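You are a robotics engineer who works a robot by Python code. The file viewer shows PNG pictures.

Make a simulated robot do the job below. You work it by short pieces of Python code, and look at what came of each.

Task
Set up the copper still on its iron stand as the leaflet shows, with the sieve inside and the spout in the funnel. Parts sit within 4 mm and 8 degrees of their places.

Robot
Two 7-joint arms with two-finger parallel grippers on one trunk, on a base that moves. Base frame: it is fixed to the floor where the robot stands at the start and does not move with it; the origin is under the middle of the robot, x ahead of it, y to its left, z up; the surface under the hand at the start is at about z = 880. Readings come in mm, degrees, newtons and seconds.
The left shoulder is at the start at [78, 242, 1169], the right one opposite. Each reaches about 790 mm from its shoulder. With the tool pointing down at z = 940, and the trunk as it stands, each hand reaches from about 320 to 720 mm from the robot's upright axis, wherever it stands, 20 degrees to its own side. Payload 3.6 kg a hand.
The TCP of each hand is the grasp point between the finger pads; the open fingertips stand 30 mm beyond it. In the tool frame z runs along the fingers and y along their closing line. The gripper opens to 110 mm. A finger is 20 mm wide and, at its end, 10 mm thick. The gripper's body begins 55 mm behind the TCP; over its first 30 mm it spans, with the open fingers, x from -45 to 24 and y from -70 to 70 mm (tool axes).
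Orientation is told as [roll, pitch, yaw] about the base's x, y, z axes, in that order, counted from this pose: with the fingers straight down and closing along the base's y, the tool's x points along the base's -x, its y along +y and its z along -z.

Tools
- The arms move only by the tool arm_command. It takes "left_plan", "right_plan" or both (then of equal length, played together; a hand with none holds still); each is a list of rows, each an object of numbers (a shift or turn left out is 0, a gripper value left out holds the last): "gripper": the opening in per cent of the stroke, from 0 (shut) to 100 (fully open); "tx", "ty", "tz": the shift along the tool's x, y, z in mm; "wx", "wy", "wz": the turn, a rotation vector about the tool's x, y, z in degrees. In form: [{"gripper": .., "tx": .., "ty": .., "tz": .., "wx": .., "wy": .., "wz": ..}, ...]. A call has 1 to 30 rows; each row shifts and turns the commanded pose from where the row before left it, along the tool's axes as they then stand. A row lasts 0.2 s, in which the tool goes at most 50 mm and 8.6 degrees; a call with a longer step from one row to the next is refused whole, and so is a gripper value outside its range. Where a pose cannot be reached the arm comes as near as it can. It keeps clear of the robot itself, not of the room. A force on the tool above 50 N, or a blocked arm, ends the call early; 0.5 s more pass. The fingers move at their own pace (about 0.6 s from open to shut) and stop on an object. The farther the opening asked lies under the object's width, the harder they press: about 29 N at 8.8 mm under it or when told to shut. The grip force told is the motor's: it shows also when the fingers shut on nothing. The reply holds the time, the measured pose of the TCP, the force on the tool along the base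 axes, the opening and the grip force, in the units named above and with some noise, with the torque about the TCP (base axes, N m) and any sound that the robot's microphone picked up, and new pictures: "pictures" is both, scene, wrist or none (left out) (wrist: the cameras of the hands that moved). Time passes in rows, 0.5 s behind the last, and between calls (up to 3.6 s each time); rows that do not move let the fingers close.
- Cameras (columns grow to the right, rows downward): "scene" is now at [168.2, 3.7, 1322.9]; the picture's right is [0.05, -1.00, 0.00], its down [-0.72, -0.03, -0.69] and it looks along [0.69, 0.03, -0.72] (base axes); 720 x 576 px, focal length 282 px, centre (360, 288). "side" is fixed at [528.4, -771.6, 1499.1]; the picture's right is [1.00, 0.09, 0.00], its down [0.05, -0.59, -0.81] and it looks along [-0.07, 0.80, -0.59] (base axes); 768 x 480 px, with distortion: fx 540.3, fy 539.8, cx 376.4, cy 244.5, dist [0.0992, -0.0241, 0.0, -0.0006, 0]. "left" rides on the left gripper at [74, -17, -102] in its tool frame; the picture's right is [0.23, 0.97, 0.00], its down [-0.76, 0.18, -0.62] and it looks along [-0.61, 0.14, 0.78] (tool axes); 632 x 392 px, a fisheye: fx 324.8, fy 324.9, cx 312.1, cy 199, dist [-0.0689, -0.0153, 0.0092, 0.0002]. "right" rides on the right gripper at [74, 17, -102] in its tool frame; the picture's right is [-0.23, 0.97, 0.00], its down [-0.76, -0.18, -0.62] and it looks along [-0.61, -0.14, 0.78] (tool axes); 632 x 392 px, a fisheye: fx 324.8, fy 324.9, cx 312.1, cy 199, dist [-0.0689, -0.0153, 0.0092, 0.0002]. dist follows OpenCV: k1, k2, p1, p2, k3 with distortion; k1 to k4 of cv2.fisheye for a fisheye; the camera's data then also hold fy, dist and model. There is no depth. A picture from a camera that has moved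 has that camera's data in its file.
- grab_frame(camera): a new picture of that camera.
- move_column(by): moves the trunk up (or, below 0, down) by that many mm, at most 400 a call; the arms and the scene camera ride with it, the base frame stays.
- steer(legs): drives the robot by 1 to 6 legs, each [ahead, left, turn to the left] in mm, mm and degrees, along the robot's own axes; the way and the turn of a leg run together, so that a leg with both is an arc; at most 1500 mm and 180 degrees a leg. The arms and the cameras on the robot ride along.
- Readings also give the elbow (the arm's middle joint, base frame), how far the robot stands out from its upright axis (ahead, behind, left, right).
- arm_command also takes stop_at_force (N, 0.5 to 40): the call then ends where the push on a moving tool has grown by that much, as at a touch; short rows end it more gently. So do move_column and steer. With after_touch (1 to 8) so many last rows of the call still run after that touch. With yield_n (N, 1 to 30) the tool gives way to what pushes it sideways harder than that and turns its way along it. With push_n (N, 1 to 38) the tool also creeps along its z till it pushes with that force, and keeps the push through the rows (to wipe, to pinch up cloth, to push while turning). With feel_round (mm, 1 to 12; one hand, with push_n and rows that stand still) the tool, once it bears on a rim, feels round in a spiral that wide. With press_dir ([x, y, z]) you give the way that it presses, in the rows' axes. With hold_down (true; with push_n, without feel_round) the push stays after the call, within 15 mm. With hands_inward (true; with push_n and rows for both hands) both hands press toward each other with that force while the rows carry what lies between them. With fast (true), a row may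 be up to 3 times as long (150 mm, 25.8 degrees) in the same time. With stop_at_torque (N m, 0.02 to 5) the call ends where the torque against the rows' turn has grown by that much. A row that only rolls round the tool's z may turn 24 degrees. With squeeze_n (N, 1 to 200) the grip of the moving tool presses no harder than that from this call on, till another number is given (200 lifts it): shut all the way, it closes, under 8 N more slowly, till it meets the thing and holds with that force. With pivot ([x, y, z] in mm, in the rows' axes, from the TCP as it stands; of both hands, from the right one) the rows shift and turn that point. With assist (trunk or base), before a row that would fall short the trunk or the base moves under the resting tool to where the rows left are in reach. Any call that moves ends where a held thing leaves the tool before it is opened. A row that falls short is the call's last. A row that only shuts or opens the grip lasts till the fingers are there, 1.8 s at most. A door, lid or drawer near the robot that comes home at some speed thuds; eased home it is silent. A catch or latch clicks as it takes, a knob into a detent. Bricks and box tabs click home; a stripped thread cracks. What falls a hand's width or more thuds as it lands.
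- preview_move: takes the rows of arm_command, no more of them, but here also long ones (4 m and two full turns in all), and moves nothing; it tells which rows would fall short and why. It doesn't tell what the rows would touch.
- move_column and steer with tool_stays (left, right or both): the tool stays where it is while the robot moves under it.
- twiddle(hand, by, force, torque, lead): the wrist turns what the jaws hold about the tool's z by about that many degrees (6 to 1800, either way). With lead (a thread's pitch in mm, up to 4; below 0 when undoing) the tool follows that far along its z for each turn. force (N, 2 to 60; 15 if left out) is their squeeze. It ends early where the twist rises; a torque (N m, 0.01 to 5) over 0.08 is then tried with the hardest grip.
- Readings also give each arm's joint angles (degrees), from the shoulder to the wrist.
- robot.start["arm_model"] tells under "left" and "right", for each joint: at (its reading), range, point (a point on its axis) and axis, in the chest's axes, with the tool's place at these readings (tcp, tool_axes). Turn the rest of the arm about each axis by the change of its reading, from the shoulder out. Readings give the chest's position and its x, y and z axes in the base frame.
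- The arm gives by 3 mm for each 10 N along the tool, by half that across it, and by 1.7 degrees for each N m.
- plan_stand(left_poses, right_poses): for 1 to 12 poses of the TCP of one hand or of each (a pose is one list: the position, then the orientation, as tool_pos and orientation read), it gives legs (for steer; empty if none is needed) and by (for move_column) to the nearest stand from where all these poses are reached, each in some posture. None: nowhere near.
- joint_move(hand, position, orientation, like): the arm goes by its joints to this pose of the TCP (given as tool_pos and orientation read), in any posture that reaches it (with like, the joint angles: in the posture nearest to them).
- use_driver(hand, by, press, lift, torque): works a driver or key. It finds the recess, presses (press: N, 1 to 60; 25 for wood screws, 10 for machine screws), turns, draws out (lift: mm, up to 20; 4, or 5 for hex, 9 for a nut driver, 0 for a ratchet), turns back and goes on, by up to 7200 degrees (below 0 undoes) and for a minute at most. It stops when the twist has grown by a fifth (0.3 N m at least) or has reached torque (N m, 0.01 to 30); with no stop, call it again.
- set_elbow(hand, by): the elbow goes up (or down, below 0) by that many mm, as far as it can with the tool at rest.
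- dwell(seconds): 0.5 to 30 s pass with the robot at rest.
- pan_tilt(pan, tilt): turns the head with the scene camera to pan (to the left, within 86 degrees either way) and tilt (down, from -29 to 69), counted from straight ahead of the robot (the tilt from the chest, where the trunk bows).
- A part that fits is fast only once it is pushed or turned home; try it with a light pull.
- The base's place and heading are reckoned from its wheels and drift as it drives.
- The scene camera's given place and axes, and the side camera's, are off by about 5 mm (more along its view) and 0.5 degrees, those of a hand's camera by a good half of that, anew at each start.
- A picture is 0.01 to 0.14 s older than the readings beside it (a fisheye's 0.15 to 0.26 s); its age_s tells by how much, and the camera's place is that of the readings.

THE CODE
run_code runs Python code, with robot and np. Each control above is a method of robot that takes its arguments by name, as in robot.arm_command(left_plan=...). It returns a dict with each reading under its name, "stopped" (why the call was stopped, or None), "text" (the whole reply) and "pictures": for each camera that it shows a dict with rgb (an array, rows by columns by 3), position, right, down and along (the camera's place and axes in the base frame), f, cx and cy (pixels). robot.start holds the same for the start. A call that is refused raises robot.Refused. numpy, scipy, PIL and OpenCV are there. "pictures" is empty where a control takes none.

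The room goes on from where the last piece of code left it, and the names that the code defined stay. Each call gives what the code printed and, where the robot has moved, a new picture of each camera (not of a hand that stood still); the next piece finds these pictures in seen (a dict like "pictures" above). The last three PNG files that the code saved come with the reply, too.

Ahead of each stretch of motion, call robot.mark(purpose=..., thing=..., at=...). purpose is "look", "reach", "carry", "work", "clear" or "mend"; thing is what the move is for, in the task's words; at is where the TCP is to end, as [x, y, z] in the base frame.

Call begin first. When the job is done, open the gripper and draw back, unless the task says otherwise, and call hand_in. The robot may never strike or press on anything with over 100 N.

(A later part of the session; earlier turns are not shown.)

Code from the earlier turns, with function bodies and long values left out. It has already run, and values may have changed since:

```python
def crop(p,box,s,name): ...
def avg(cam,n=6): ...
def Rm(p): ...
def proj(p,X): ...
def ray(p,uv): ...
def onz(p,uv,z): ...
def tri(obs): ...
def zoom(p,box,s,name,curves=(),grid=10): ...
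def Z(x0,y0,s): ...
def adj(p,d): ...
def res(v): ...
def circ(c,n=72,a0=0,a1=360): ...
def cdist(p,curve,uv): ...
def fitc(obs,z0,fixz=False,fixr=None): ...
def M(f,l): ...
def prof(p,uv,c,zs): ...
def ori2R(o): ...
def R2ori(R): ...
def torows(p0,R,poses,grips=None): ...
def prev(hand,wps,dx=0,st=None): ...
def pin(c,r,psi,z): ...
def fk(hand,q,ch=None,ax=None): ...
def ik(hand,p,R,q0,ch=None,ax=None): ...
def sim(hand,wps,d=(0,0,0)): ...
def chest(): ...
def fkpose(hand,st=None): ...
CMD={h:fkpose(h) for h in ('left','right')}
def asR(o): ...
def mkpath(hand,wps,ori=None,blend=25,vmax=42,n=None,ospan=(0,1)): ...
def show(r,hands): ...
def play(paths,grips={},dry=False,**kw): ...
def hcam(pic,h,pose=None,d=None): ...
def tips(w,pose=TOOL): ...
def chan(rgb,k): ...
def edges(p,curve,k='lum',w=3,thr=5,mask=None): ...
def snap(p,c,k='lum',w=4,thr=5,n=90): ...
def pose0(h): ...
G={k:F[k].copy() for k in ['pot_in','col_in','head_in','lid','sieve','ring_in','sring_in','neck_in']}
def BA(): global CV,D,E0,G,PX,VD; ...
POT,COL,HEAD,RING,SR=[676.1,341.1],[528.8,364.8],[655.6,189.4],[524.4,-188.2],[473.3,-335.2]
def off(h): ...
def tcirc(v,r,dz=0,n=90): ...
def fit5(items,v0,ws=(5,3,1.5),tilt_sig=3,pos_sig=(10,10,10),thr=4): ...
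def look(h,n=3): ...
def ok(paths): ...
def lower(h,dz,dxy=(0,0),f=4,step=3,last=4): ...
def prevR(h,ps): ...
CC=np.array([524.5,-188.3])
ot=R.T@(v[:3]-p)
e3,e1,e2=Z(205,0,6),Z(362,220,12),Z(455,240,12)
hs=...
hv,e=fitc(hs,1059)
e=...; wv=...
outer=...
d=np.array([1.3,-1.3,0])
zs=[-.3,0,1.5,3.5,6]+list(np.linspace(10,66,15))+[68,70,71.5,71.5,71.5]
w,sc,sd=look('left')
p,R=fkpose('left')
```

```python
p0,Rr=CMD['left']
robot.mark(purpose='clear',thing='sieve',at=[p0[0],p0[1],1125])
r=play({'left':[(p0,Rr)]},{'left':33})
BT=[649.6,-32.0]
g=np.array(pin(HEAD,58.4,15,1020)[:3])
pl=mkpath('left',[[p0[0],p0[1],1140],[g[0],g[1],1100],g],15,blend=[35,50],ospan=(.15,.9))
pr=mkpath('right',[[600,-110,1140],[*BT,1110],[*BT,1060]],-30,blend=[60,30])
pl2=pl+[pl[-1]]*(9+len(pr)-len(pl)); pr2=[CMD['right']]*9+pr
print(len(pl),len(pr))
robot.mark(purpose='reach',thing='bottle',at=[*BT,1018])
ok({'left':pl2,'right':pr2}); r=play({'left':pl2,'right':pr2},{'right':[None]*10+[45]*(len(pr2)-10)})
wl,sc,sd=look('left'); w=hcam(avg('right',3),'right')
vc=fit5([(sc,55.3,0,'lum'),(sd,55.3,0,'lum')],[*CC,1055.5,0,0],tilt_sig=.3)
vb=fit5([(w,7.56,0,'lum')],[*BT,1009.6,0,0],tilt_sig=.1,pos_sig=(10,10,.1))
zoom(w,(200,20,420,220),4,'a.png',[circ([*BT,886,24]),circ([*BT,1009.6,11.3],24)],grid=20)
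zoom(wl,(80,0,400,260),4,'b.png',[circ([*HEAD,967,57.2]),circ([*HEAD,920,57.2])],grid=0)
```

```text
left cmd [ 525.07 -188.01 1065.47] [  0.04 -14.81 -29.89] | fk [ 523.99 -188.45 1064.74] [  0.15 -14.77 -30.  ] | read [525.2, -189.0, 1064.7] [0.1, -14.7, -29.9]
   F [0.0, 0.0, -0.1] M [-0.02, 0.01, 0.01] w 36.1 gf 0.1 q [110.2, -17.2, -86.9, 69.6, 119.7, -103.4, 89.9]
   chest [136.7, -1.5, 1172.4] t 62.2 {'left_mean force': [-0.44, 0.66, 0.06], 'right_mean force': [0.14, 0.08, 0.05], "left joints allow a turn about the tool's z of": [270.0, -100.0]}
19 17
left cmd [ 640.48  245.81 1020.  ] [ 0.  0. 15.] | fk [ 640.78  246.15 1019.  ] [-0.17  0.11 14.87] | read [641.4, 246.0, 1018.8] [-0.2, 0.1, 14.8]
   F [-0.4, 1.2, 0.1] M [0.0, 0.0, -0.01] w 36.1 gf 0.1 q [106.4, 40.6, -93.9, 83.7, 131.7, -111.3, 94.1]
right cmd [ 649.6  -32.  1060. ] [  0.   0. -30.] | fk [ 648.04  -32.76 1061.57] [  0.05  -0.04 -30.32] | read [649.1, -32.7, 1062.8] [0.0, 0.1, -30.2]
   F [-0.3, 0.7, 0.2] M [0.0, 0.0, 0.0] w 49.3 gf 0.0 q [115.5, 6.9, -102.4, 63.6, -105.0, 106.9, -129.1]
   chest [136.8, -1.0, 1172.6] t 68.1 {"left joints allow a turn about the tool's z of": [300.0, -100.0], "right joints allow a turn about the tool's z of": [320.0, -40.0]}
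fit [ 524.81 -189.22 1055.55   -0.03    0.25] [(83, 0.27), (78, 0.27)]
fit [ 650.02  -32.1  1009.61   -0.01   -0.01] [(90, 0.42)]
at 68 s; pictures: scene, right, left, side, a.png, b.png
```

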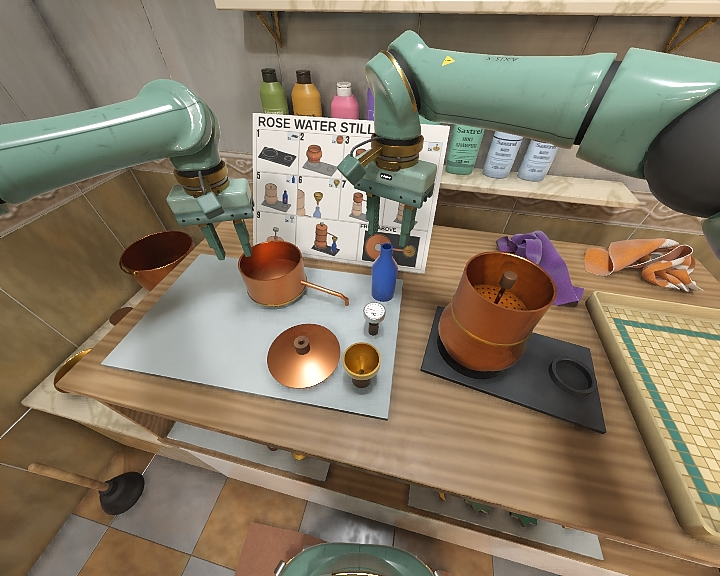

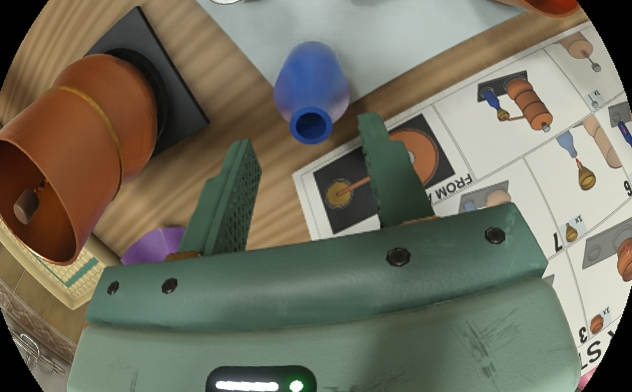

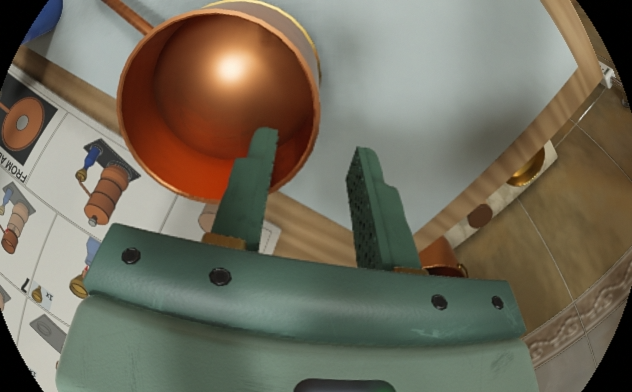

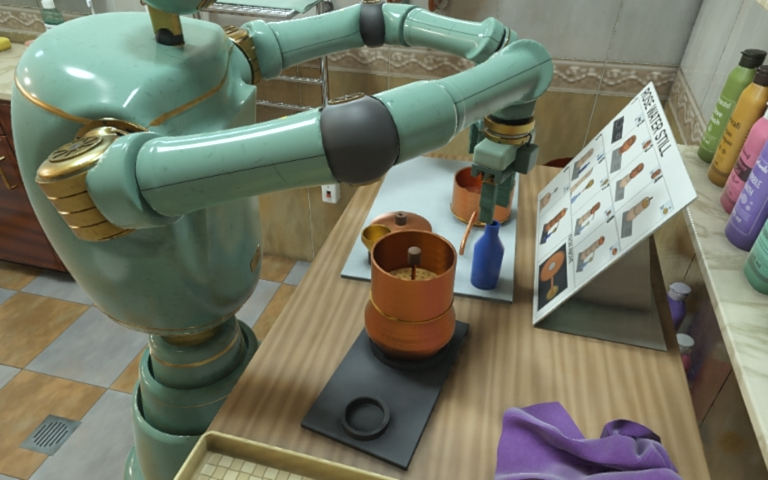

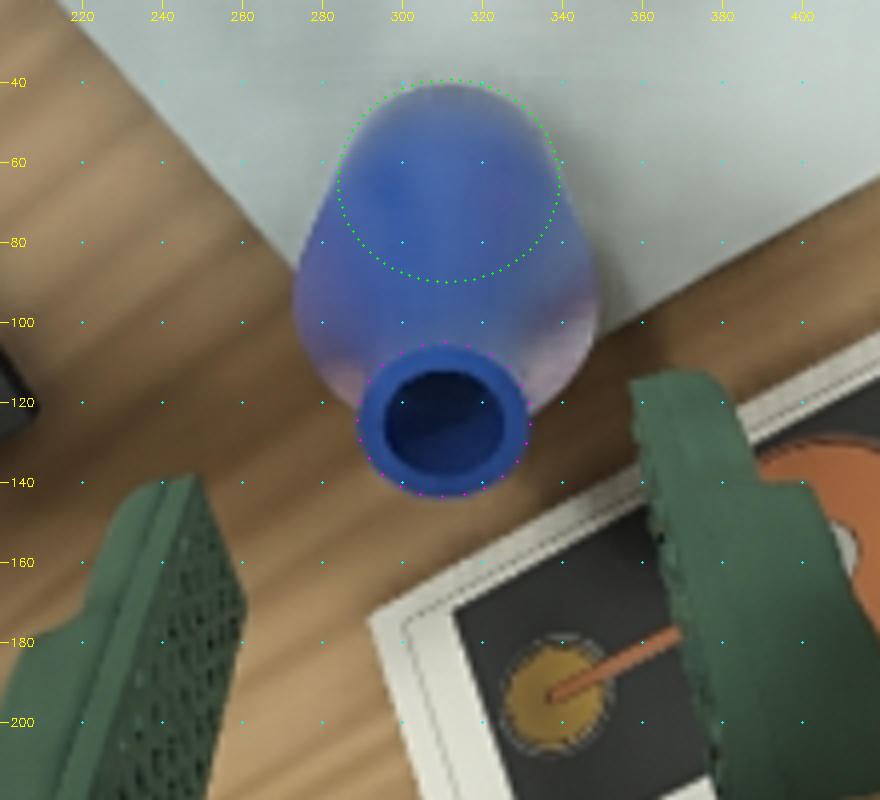

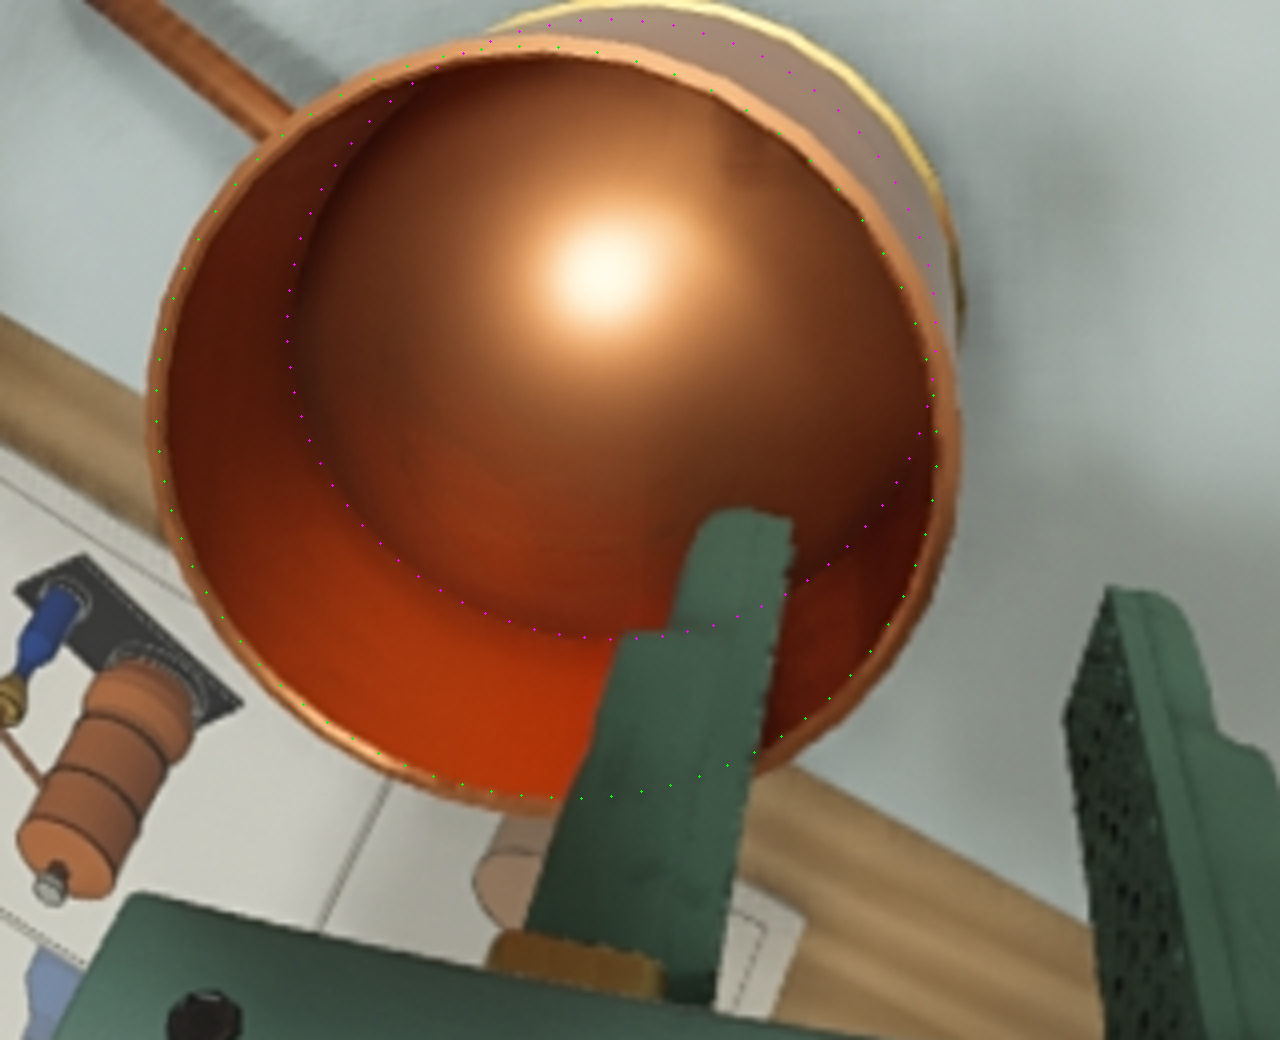

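```python
BT=[650.0,-32.1]; CC=np.array([524.8,-189.2])
pl=mkpath('right',[np.r_[BT,1018]-off('right')*.8],n=5)
r=play({'right':pl+[pl[-1]]*4},{'right':[42,38,34,32,32,32,0,0,0]})
wg,sc,sd=look('right')
assert 18<r['right_grip_width']<26 and r['right_finger_force']>20
robot.mark(purpose='carry',thing='bottle',at=[*SR,1019])
r=play({'right':mkpath('right',[CMD['right'][0]+[0,0,15]],n=3)},{'right':0})
w,sc,sd=look('right')
zoom(wg,(180,0,440,260),3,'a.png',[],grid=20)
zoom(w,(180,0,440,260),3,'b.png',[],grid=20)
```

```text
right cmd [ 651.25  -31.49 1016.74] [  0.   0. -30.] | fk [ 648.83  -31.59 1019.15] [  0.01   0.07 -29.74] | read [650.2, -32.0, 1020.3] [0.0, -0.1, -29.7]
   F [0.8, 0.4, 5.2] M [0.01, 0.02, 0.01] w 21.5 gf 29.3 q [111.1, 7.2, -103.0, 65.0, -106.2, 102.3, -126.4]
   chest [136.4, -1.0, 1172.7] t 70.4 {'left_mean force': [-0.01, -0.12, 0.18], 'right_mean force': [0.39, -0.1, 3.29], "right joints allow a turn about the tool's z of": [320.0, -40.0]}
right cmd [ 651.25  -31.49 1031.74] [  0.   0. -30.] | fk [ 650.04  -32.62 1033.22] [ -0.01   0.13 -29.81] | read [650.5, -33.2, 1032.6] [0.0, 0.1, -29.8]
   F [-0.3, -0.4, -0.4] M [0.01, 0.0, -0.01] w 21.5 gf 28.9 q [112.6, 7.0, -103.0, 64.1, -105.5, 103.8, -127.8]
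   chest [137.0, -1.0, 1172.6] t 71.3 {"right joints allow a turn about the tool's z of": [320.0, -40.0]}
at 71 s; pictures: scene, right, side, a.png, b.png
```

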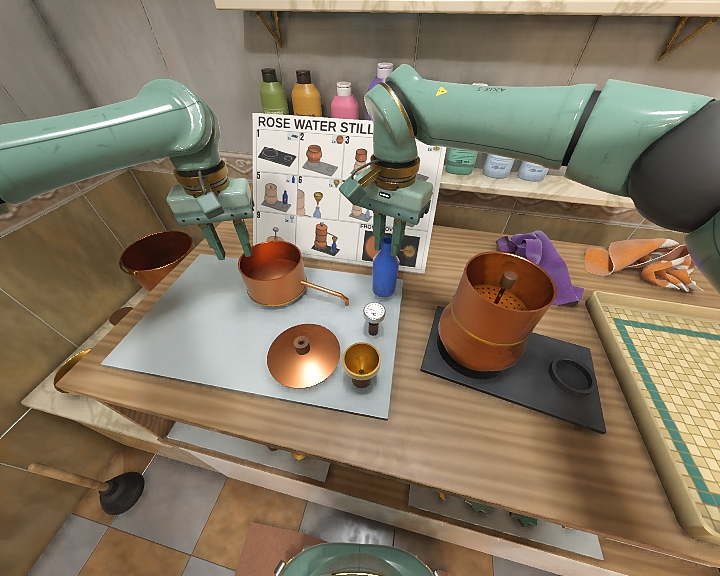

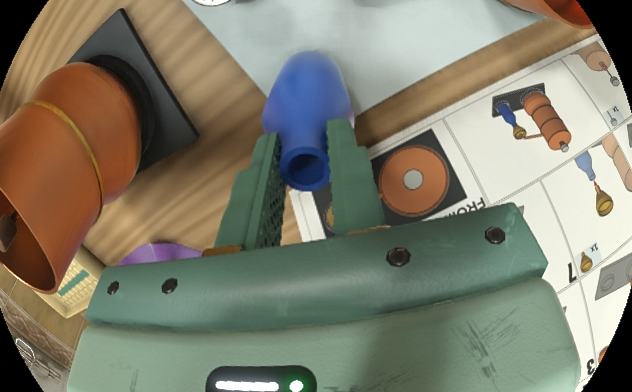

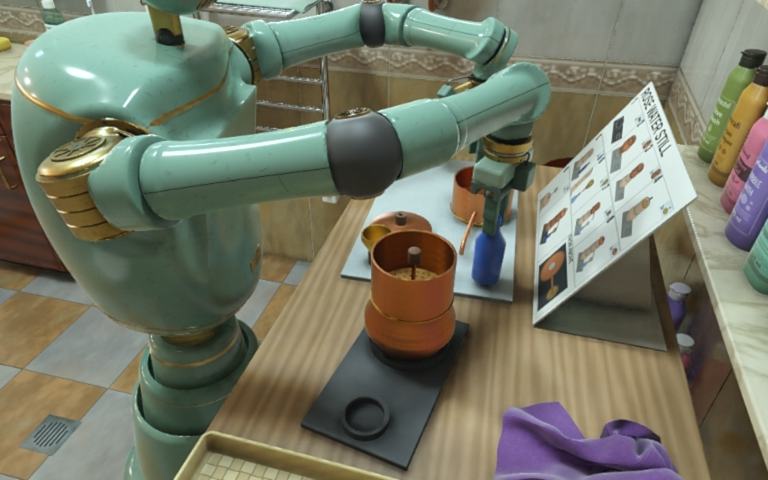

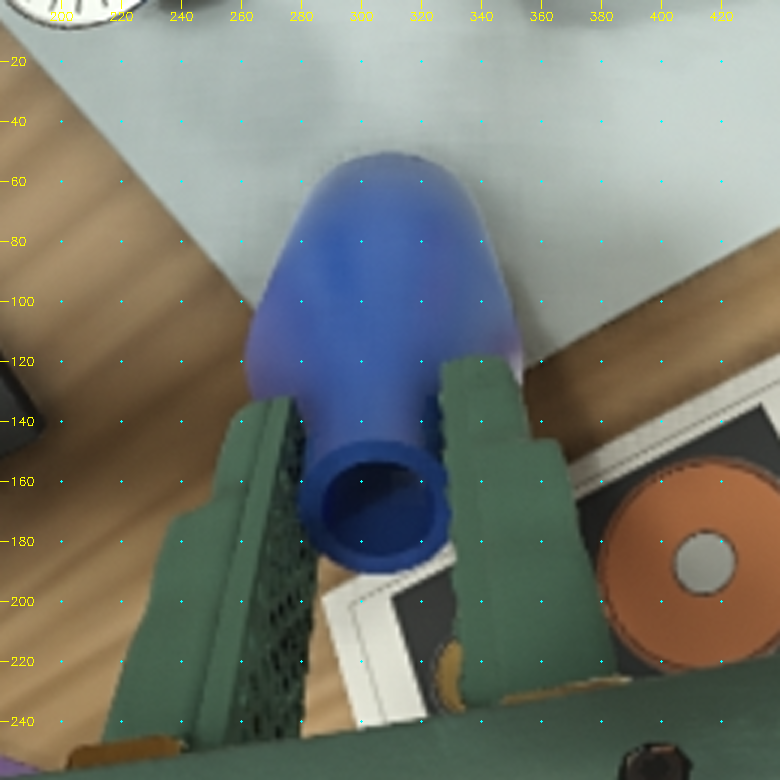

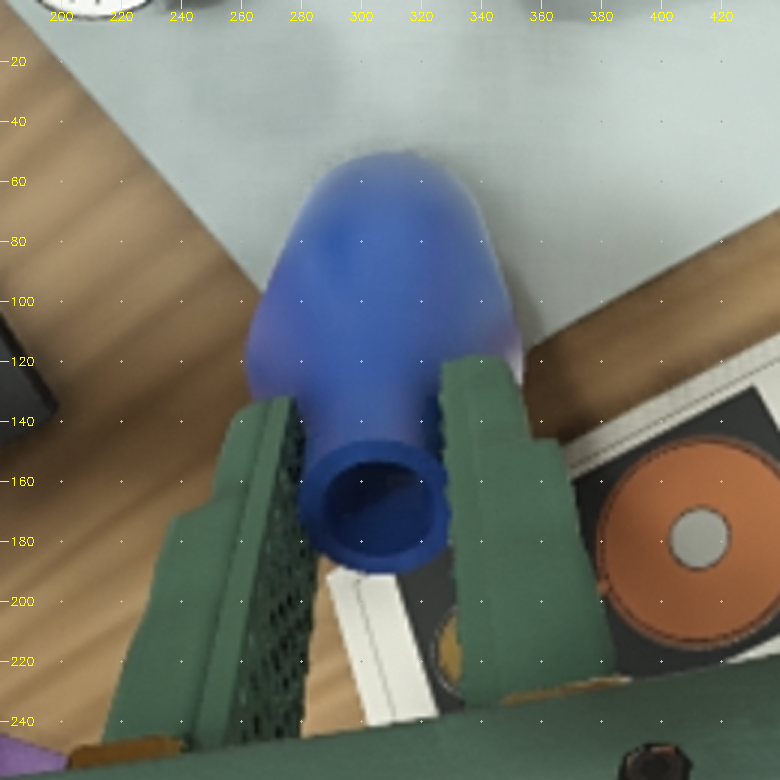

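```python
p0=CMD['right'][0]; e=np.r_[np.array(SR)+[0.3,1.0],1042]
pl=mkpath('right',[[p0[0],p0[1]-5,1070],[652,-200,1070],[600,-322,1070],[e[0],e[1],1070],e],blend=[30,70,65,26],vmax=36)
print(min(np.linalg.norm(p[:2]-CC) for p,_ in pl))
ok({'right':pl}); r=play({'right':pl},{'right':0})
w,sc,sd=look('right')
p,R=fkpose('right'); vb=np.r_[p+[1,-.6,-9.5],0,0]
cs=[tcirc(vb,24,-123.7,40),circ(G['sring_in'],40),tcirc(vb,11,0,24)]
zoom(sd,(315,330,425,455),7,'a.png',cs,grid=0);zoom(sc,(535,310,675,410),7,'b.png',cs,grid=0);zoom(w,(220,10,400,200),5,'c.png',cs,grid=0)
```

```text
119.9690039253606
right cmd [ 473.6 -334.2 1042. ] [  0.   0. -30.] | fk [ 471.64 -334.72 1040.71] [ -0.15   0.11 -29.73] | read [472.0, -334.6, 1041.2] [0.0, 0.1, -29.8]
   F [0.1, 0.5, -1.2] M [0.02, 0.02, -0.02] w 21.4 gf 28.2 q [131.1, 72.9, -113.8, 123.7, -114.6, 110.8, -137.3]
   chest [136.7, -1.4, 1172.6] t 75.3 {"right joints allow a turn about the tool's z of": [310.0, -30.0]}
at 75 s; pictures: scene, right, side, a.png, b.png, c.png
```

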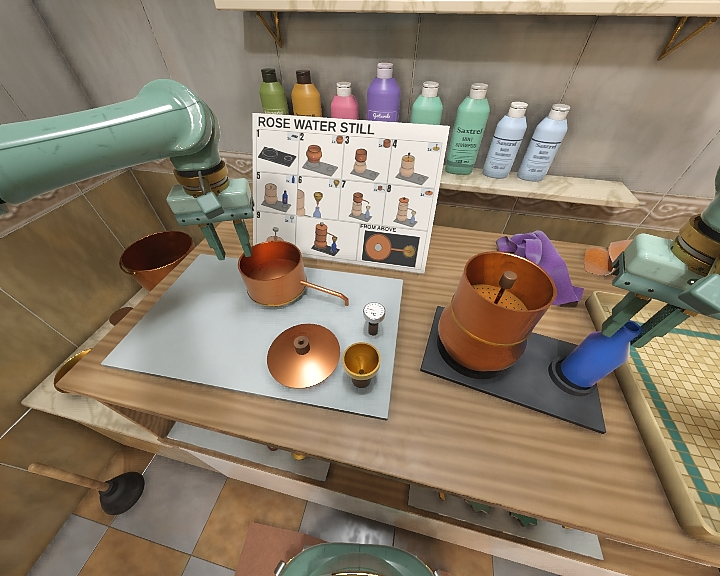

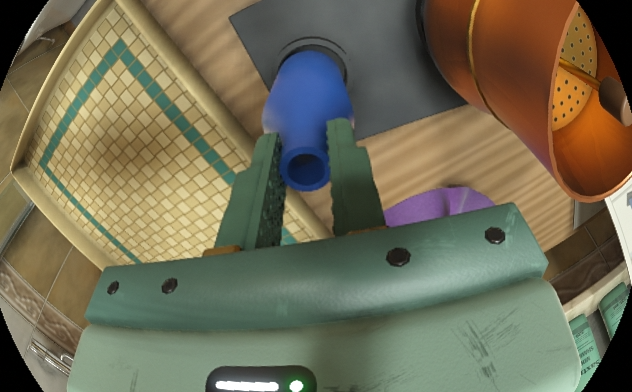

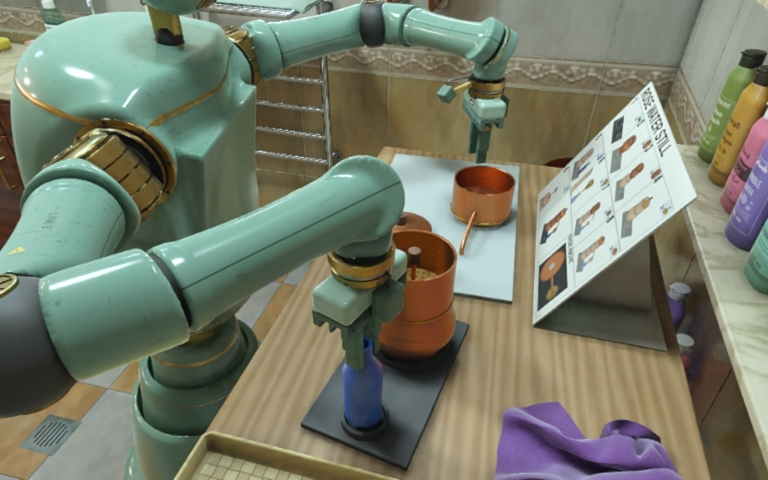

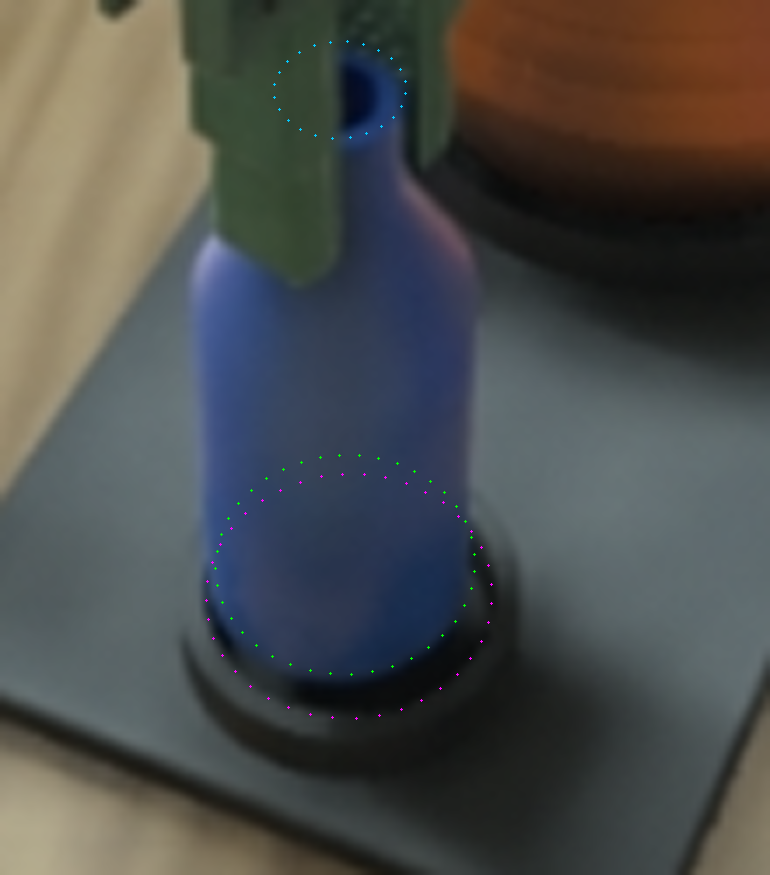

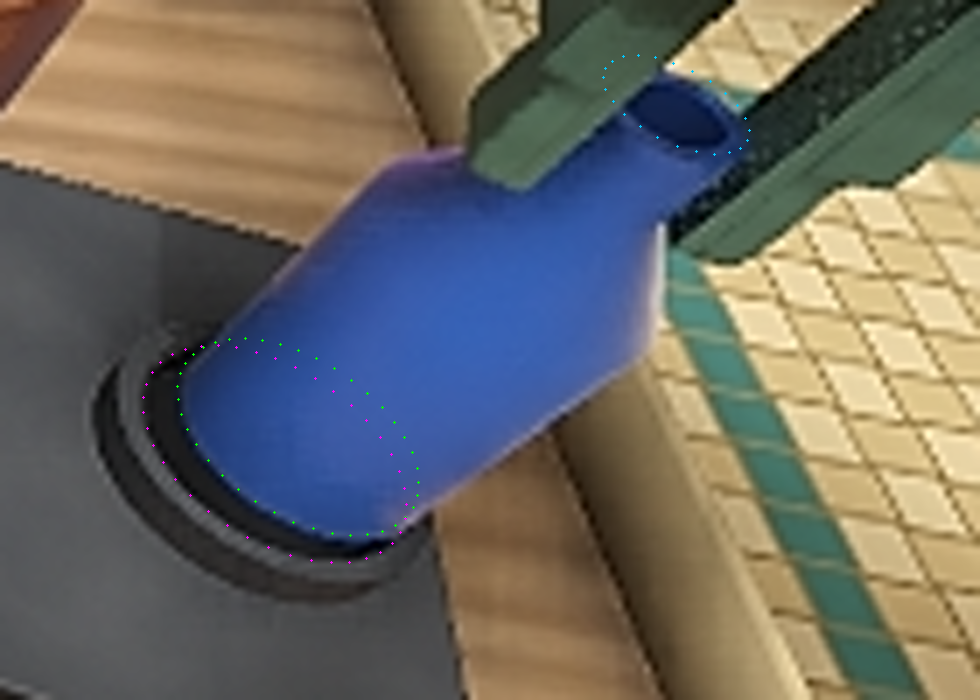

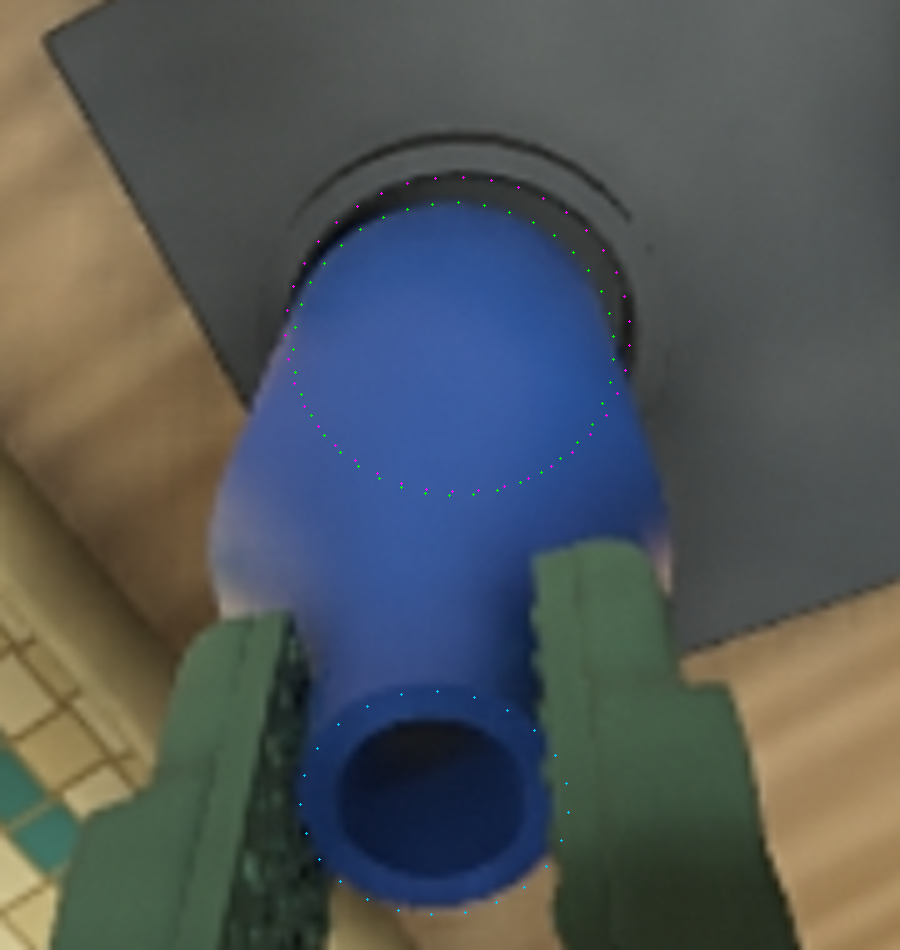

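```python
r=lower('right',22.5,(1.5,0.8),f=3,last=5)
w,sc,sd=look('right')
p,R=fkpose('right'); vb=np.r_[SR,1011,0,0]
cs=[tcirc(vb,24,-123.7,40),circ(G['sring_in'],40),tcirc(vb,11,0,24)]
zoom(sd,(315,330,425,455),6,'a.png',cs,grid=0);zoom(sc,(535,310,675,410),6,'b.png',cs,grid=0)
```

```text
STOPPED stopped in row 10 (right hand): the force on the tool changed by as much as was asked; the commanded pose now lies on the row's line, as far along as the tool got
right cmd [ 472.84 -335.21 1021.64] [ -0.16   0.09 -29.76] | fk [ 472.84 -335.21 1021.64] [ -0.16   0.09 -29.76] | read [474.0, -335.0, 1021.9] [0.0, 0.1, -29.8]
   F [0.4, -0.6, -1.4] M [0.02, 0.01, -0.01] w 21.4 gf 29.0 q [128.2, 73.2, -114.3, 124.1, -115.6, 107.6, -135.6]
   chest [136.6, -1.2, 1172.6] t 77.8 {"right joints allow a turn about the tool's z of": [310.0, -40.0], 'stopped in row 10 (right hand)': "the force on the tool changed by as much as was asked; the commanded pose now lies on the row's line, as far along as the tool got"}
at 78 s; pictures: scene, right, side, a.png, b.png
```

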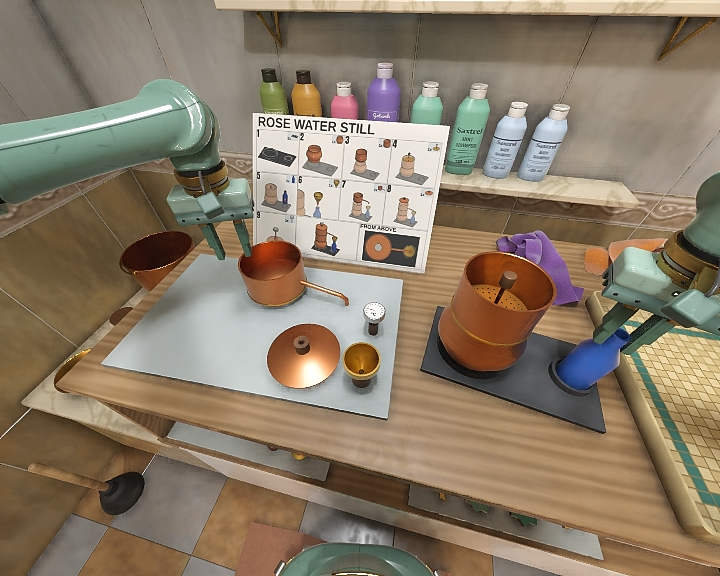

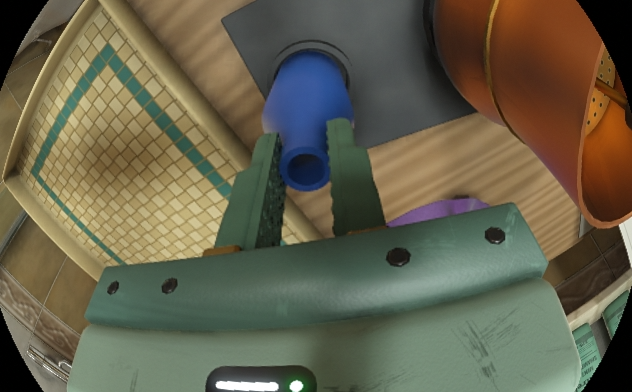

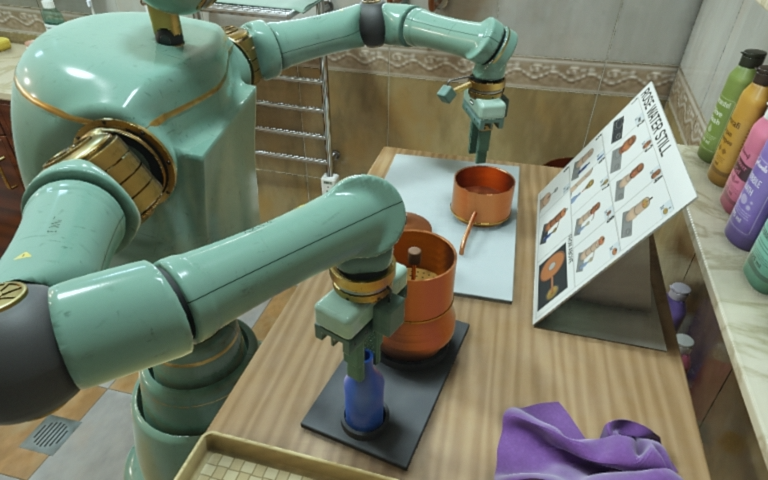

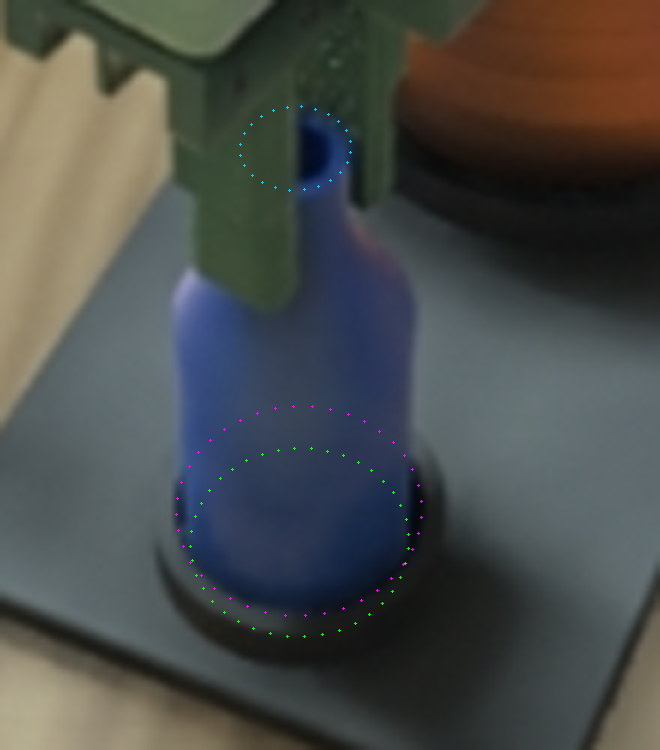

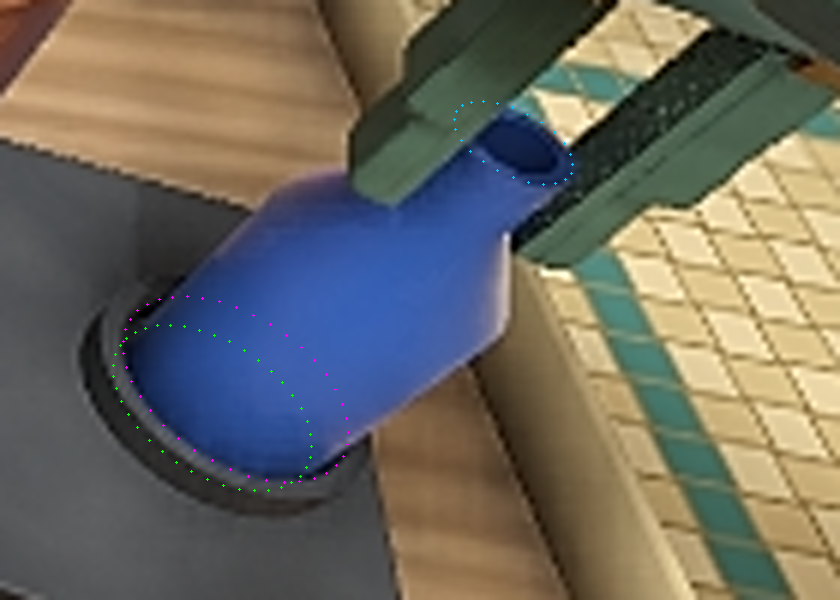

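```python
p0,Rr=CMD['right']; FU=[457.7,5.7]
pl=mkpath('right',[[p0[0],p0[1],1115],[425,-190,1125],[*FU,1085],[*FU,1000]],-30,blend=[45,80,50])
ok({'right':pl})
robot.mark(purpose='clear',thing='bottle',at=[p0[0],p0[1],1070])
r=play({'right':[(p0,Rr)]},{'right':42})
robot.mark(purpose='reach',thing='funnel',at=[*FU,960])
r=play({'right':pl},{'right':[42]*6+[74]*(len(pl)-6)})
w,sc,sd=look('right')
vb=fit5([(sc,7.56,0,'lum'),(sd,7.56,0,'lum')],[*SR,1010.5,0,0],tilt_sig=.1,thr=2)
vf=fit5([(w,25.4,0,'lum')],[*FU,951.3,0,0],tilt_sig=1,pos_sig=(10,10,.3))
zoom(w,(200,20,420,220),5,'a.png',[circ([*FU,951.3,25.4]),circ([*FU,951.3,28])],grid=20)
```

```text
right cmd [ 472.84 -335.21 1021.64] [ -0.16   0.09 -29.76] | fk [ 473.13 -334.92 1021.25] [ -0.16   0.18 -29.72] | read [473.6, -335.2, 1021.1] [0.0, 0.1, -29.8]
   F [-0.2, 0.4, 0.0] M [-0.01, -0.01, 0.0] w 46.2 gf 0.0 q [128.1, 73.1, -114.3, 124.0, -115.5, 107.5, -135.6]
   chest [136.7, -1.3, 1172.6] t 78.3 {'left_mean force': [-0.29, 0.09, 0.25], 'right_mean force': [-0.3, 0.0, -0.05], "right joints allow a turn about the tool's z of": [310.0, -40.0]}
right cmd [ 457.7    5.7 1000. ] [  0.   0. -30.] | fk [ 459.41    5.66 1001.55] [ -0.15  -0.12 -29.82] | read [460.9, 6.1, 1000.7] [-0.2, -0.1, -29.8]
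   F [-0.5, 0.3, 0.0] M [-0.05, 0.02, 0.01] w 81.1 gf 0.0 q [113.6, 11.9, -100.0, 109.9, -107.4, 94.6, -83.0]
   chest [138.9, -2.0, 1171.6] t 82.2 {"right joints allow a turn about the tool's z of": [280.0, -90.0]}
fit [ 473.48 -336.22 1010.44    0.     -0.  ] [(57, 0.08), (90, 0.11)]
fit [459.02   5.22 951.41  -0.35  -0.21] [(79, 0.1)]
at 82 s; pictures: scene, right, side, a.png
```

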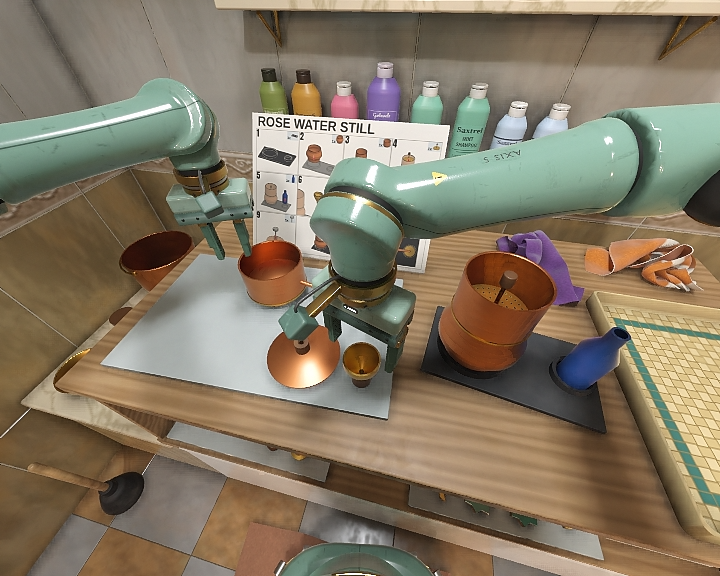

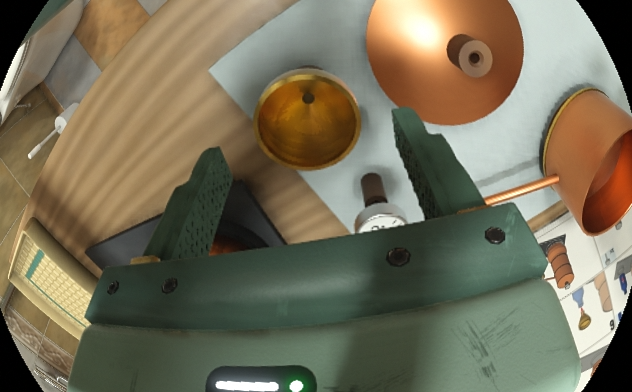

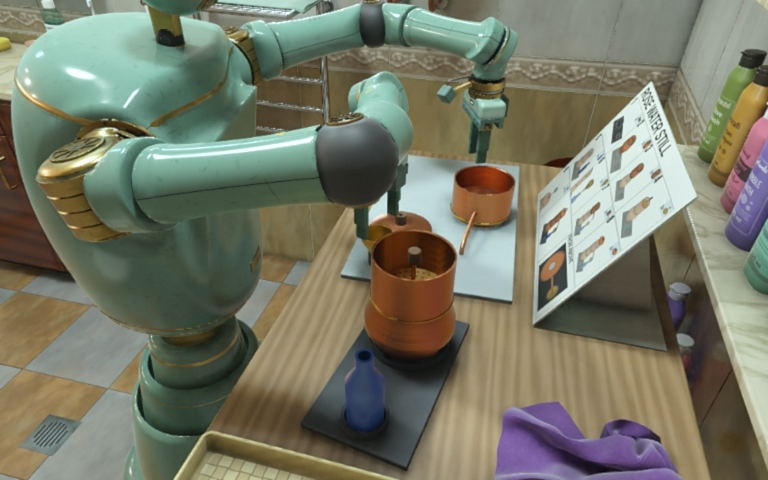

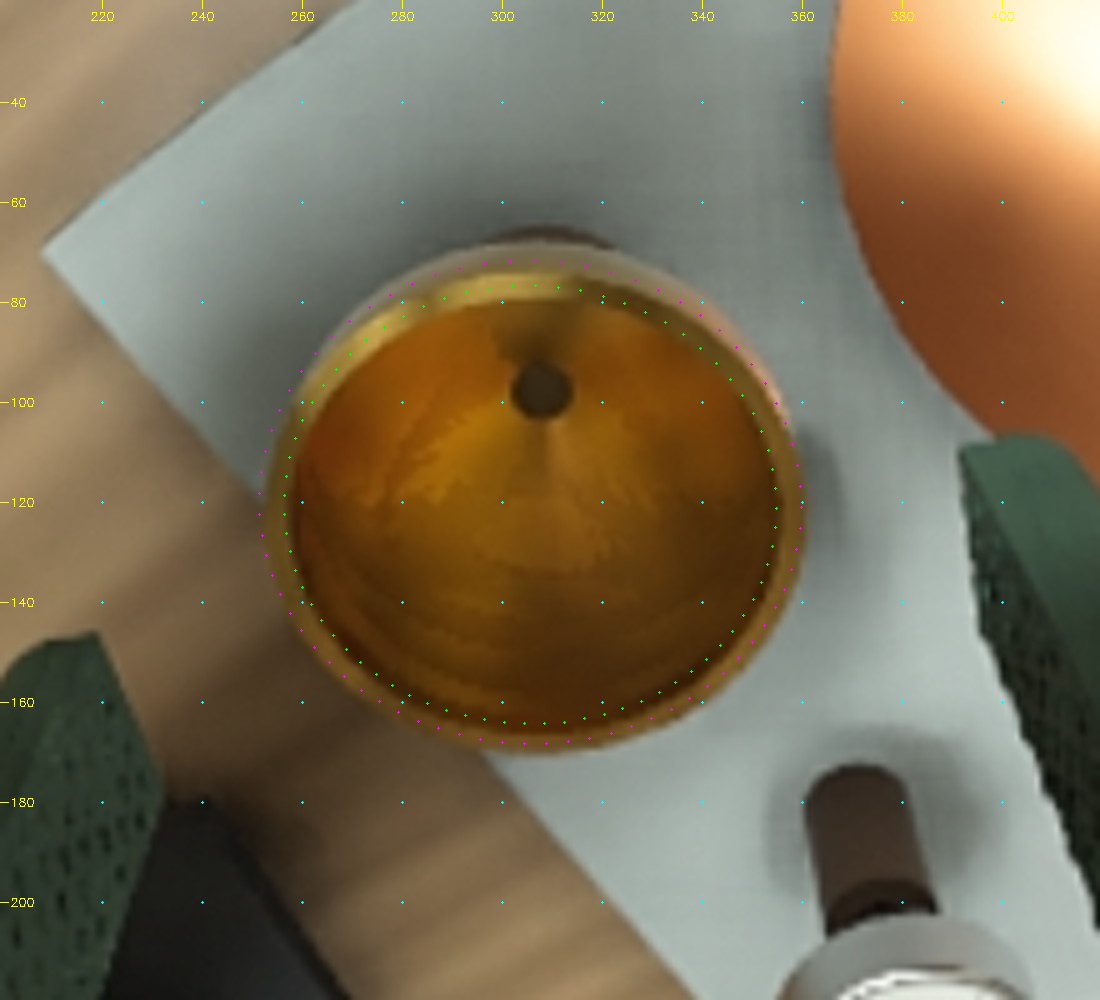

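```python
pl=mkpath('right',[np.r_[459.0,5.2,960]-off('right')],n=5)
r=play({'right':pl+[pl[-1]]*4},{'right':[72,68,65,63,63,63,0,0,0]})
wg,sc,sd=look('right'); pg=fkpose('right')
assert 50<r['right_grip_width']<60 and r['right_finger_force']>20
robot.mark(purpose='carry',thing='funnel',at=[*SR,1072])
r=play({'right':mkpath('right',[CMD['right'][0]+[0,0,45]],n=6)},{'right':0})
w,sc,sd=look('right')
vf=fit5([(w,25.4,0,'lum')],np.r_[fkpose('right')[0]-[0,0,8.6],0,0])
cs=[tcirc(vf,25.4),tcirc(vf,5,-65,12)]
zoom(w,(180,0,440,260),3,'a.png',cs,grid=20)
zoom(sd,(340,185,420,275),9,'b.png',cs,grid=0);zoom(sc,(320,310,405,400),9,'c.png',cs,grid=0)
```

```text
right cmd [457.29   5.24 958.45] [  0.   0. -30.] | fk [458.34   4.32 959.19] [  0.2   -0.07 -29.84] | read [459.1, 4.9, 958.8] [0.1, 0.0, -29.8]
   F [-1.2, -0.3, 2.0] M [-0.03, 0.02, 0.03] w 54.6 gf 28.9 q [109.2, 11.6, -103.5, 110.6, -111.6, 90.4, -79.7]
   chest [138.8, -1.9, 1171.6] t 84.5 {'left_mean force': [-0.17, -0.12, -0.03], 'right_mean force': [0.03, -0.11, 0.77], "right joints allow a turn about the tool's z of": [280.0, -90.0]}
right cmd [ 457.29    5.24 1003.45] [  0.   0. -30.] | fk [ 457.66    3.43 1004.77] [  0.28  -0.21 -29.87] | read [458.9, 3.6, 1004.6] [0.2, 0.0, -29.9]
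   F [-0.4, 0.3, -0.3] M [0.01, -0.03, -0.01] w 54.6 gf 29.1 q [114.2, 12.5, -99.9, 110.9, -107.1, 94.2, -82.4]
   chest [138.9, -2.0, 1171.6] t 86.0 {"right joints allow a turn about the tool's z of": [280.0, -90.0]}
fit [457.06   3.72 997.6   -0.28   0.14] [(34, 0.1)]
at 86 s; pictures: scene, right, side, a.png, b.png, c.png
```

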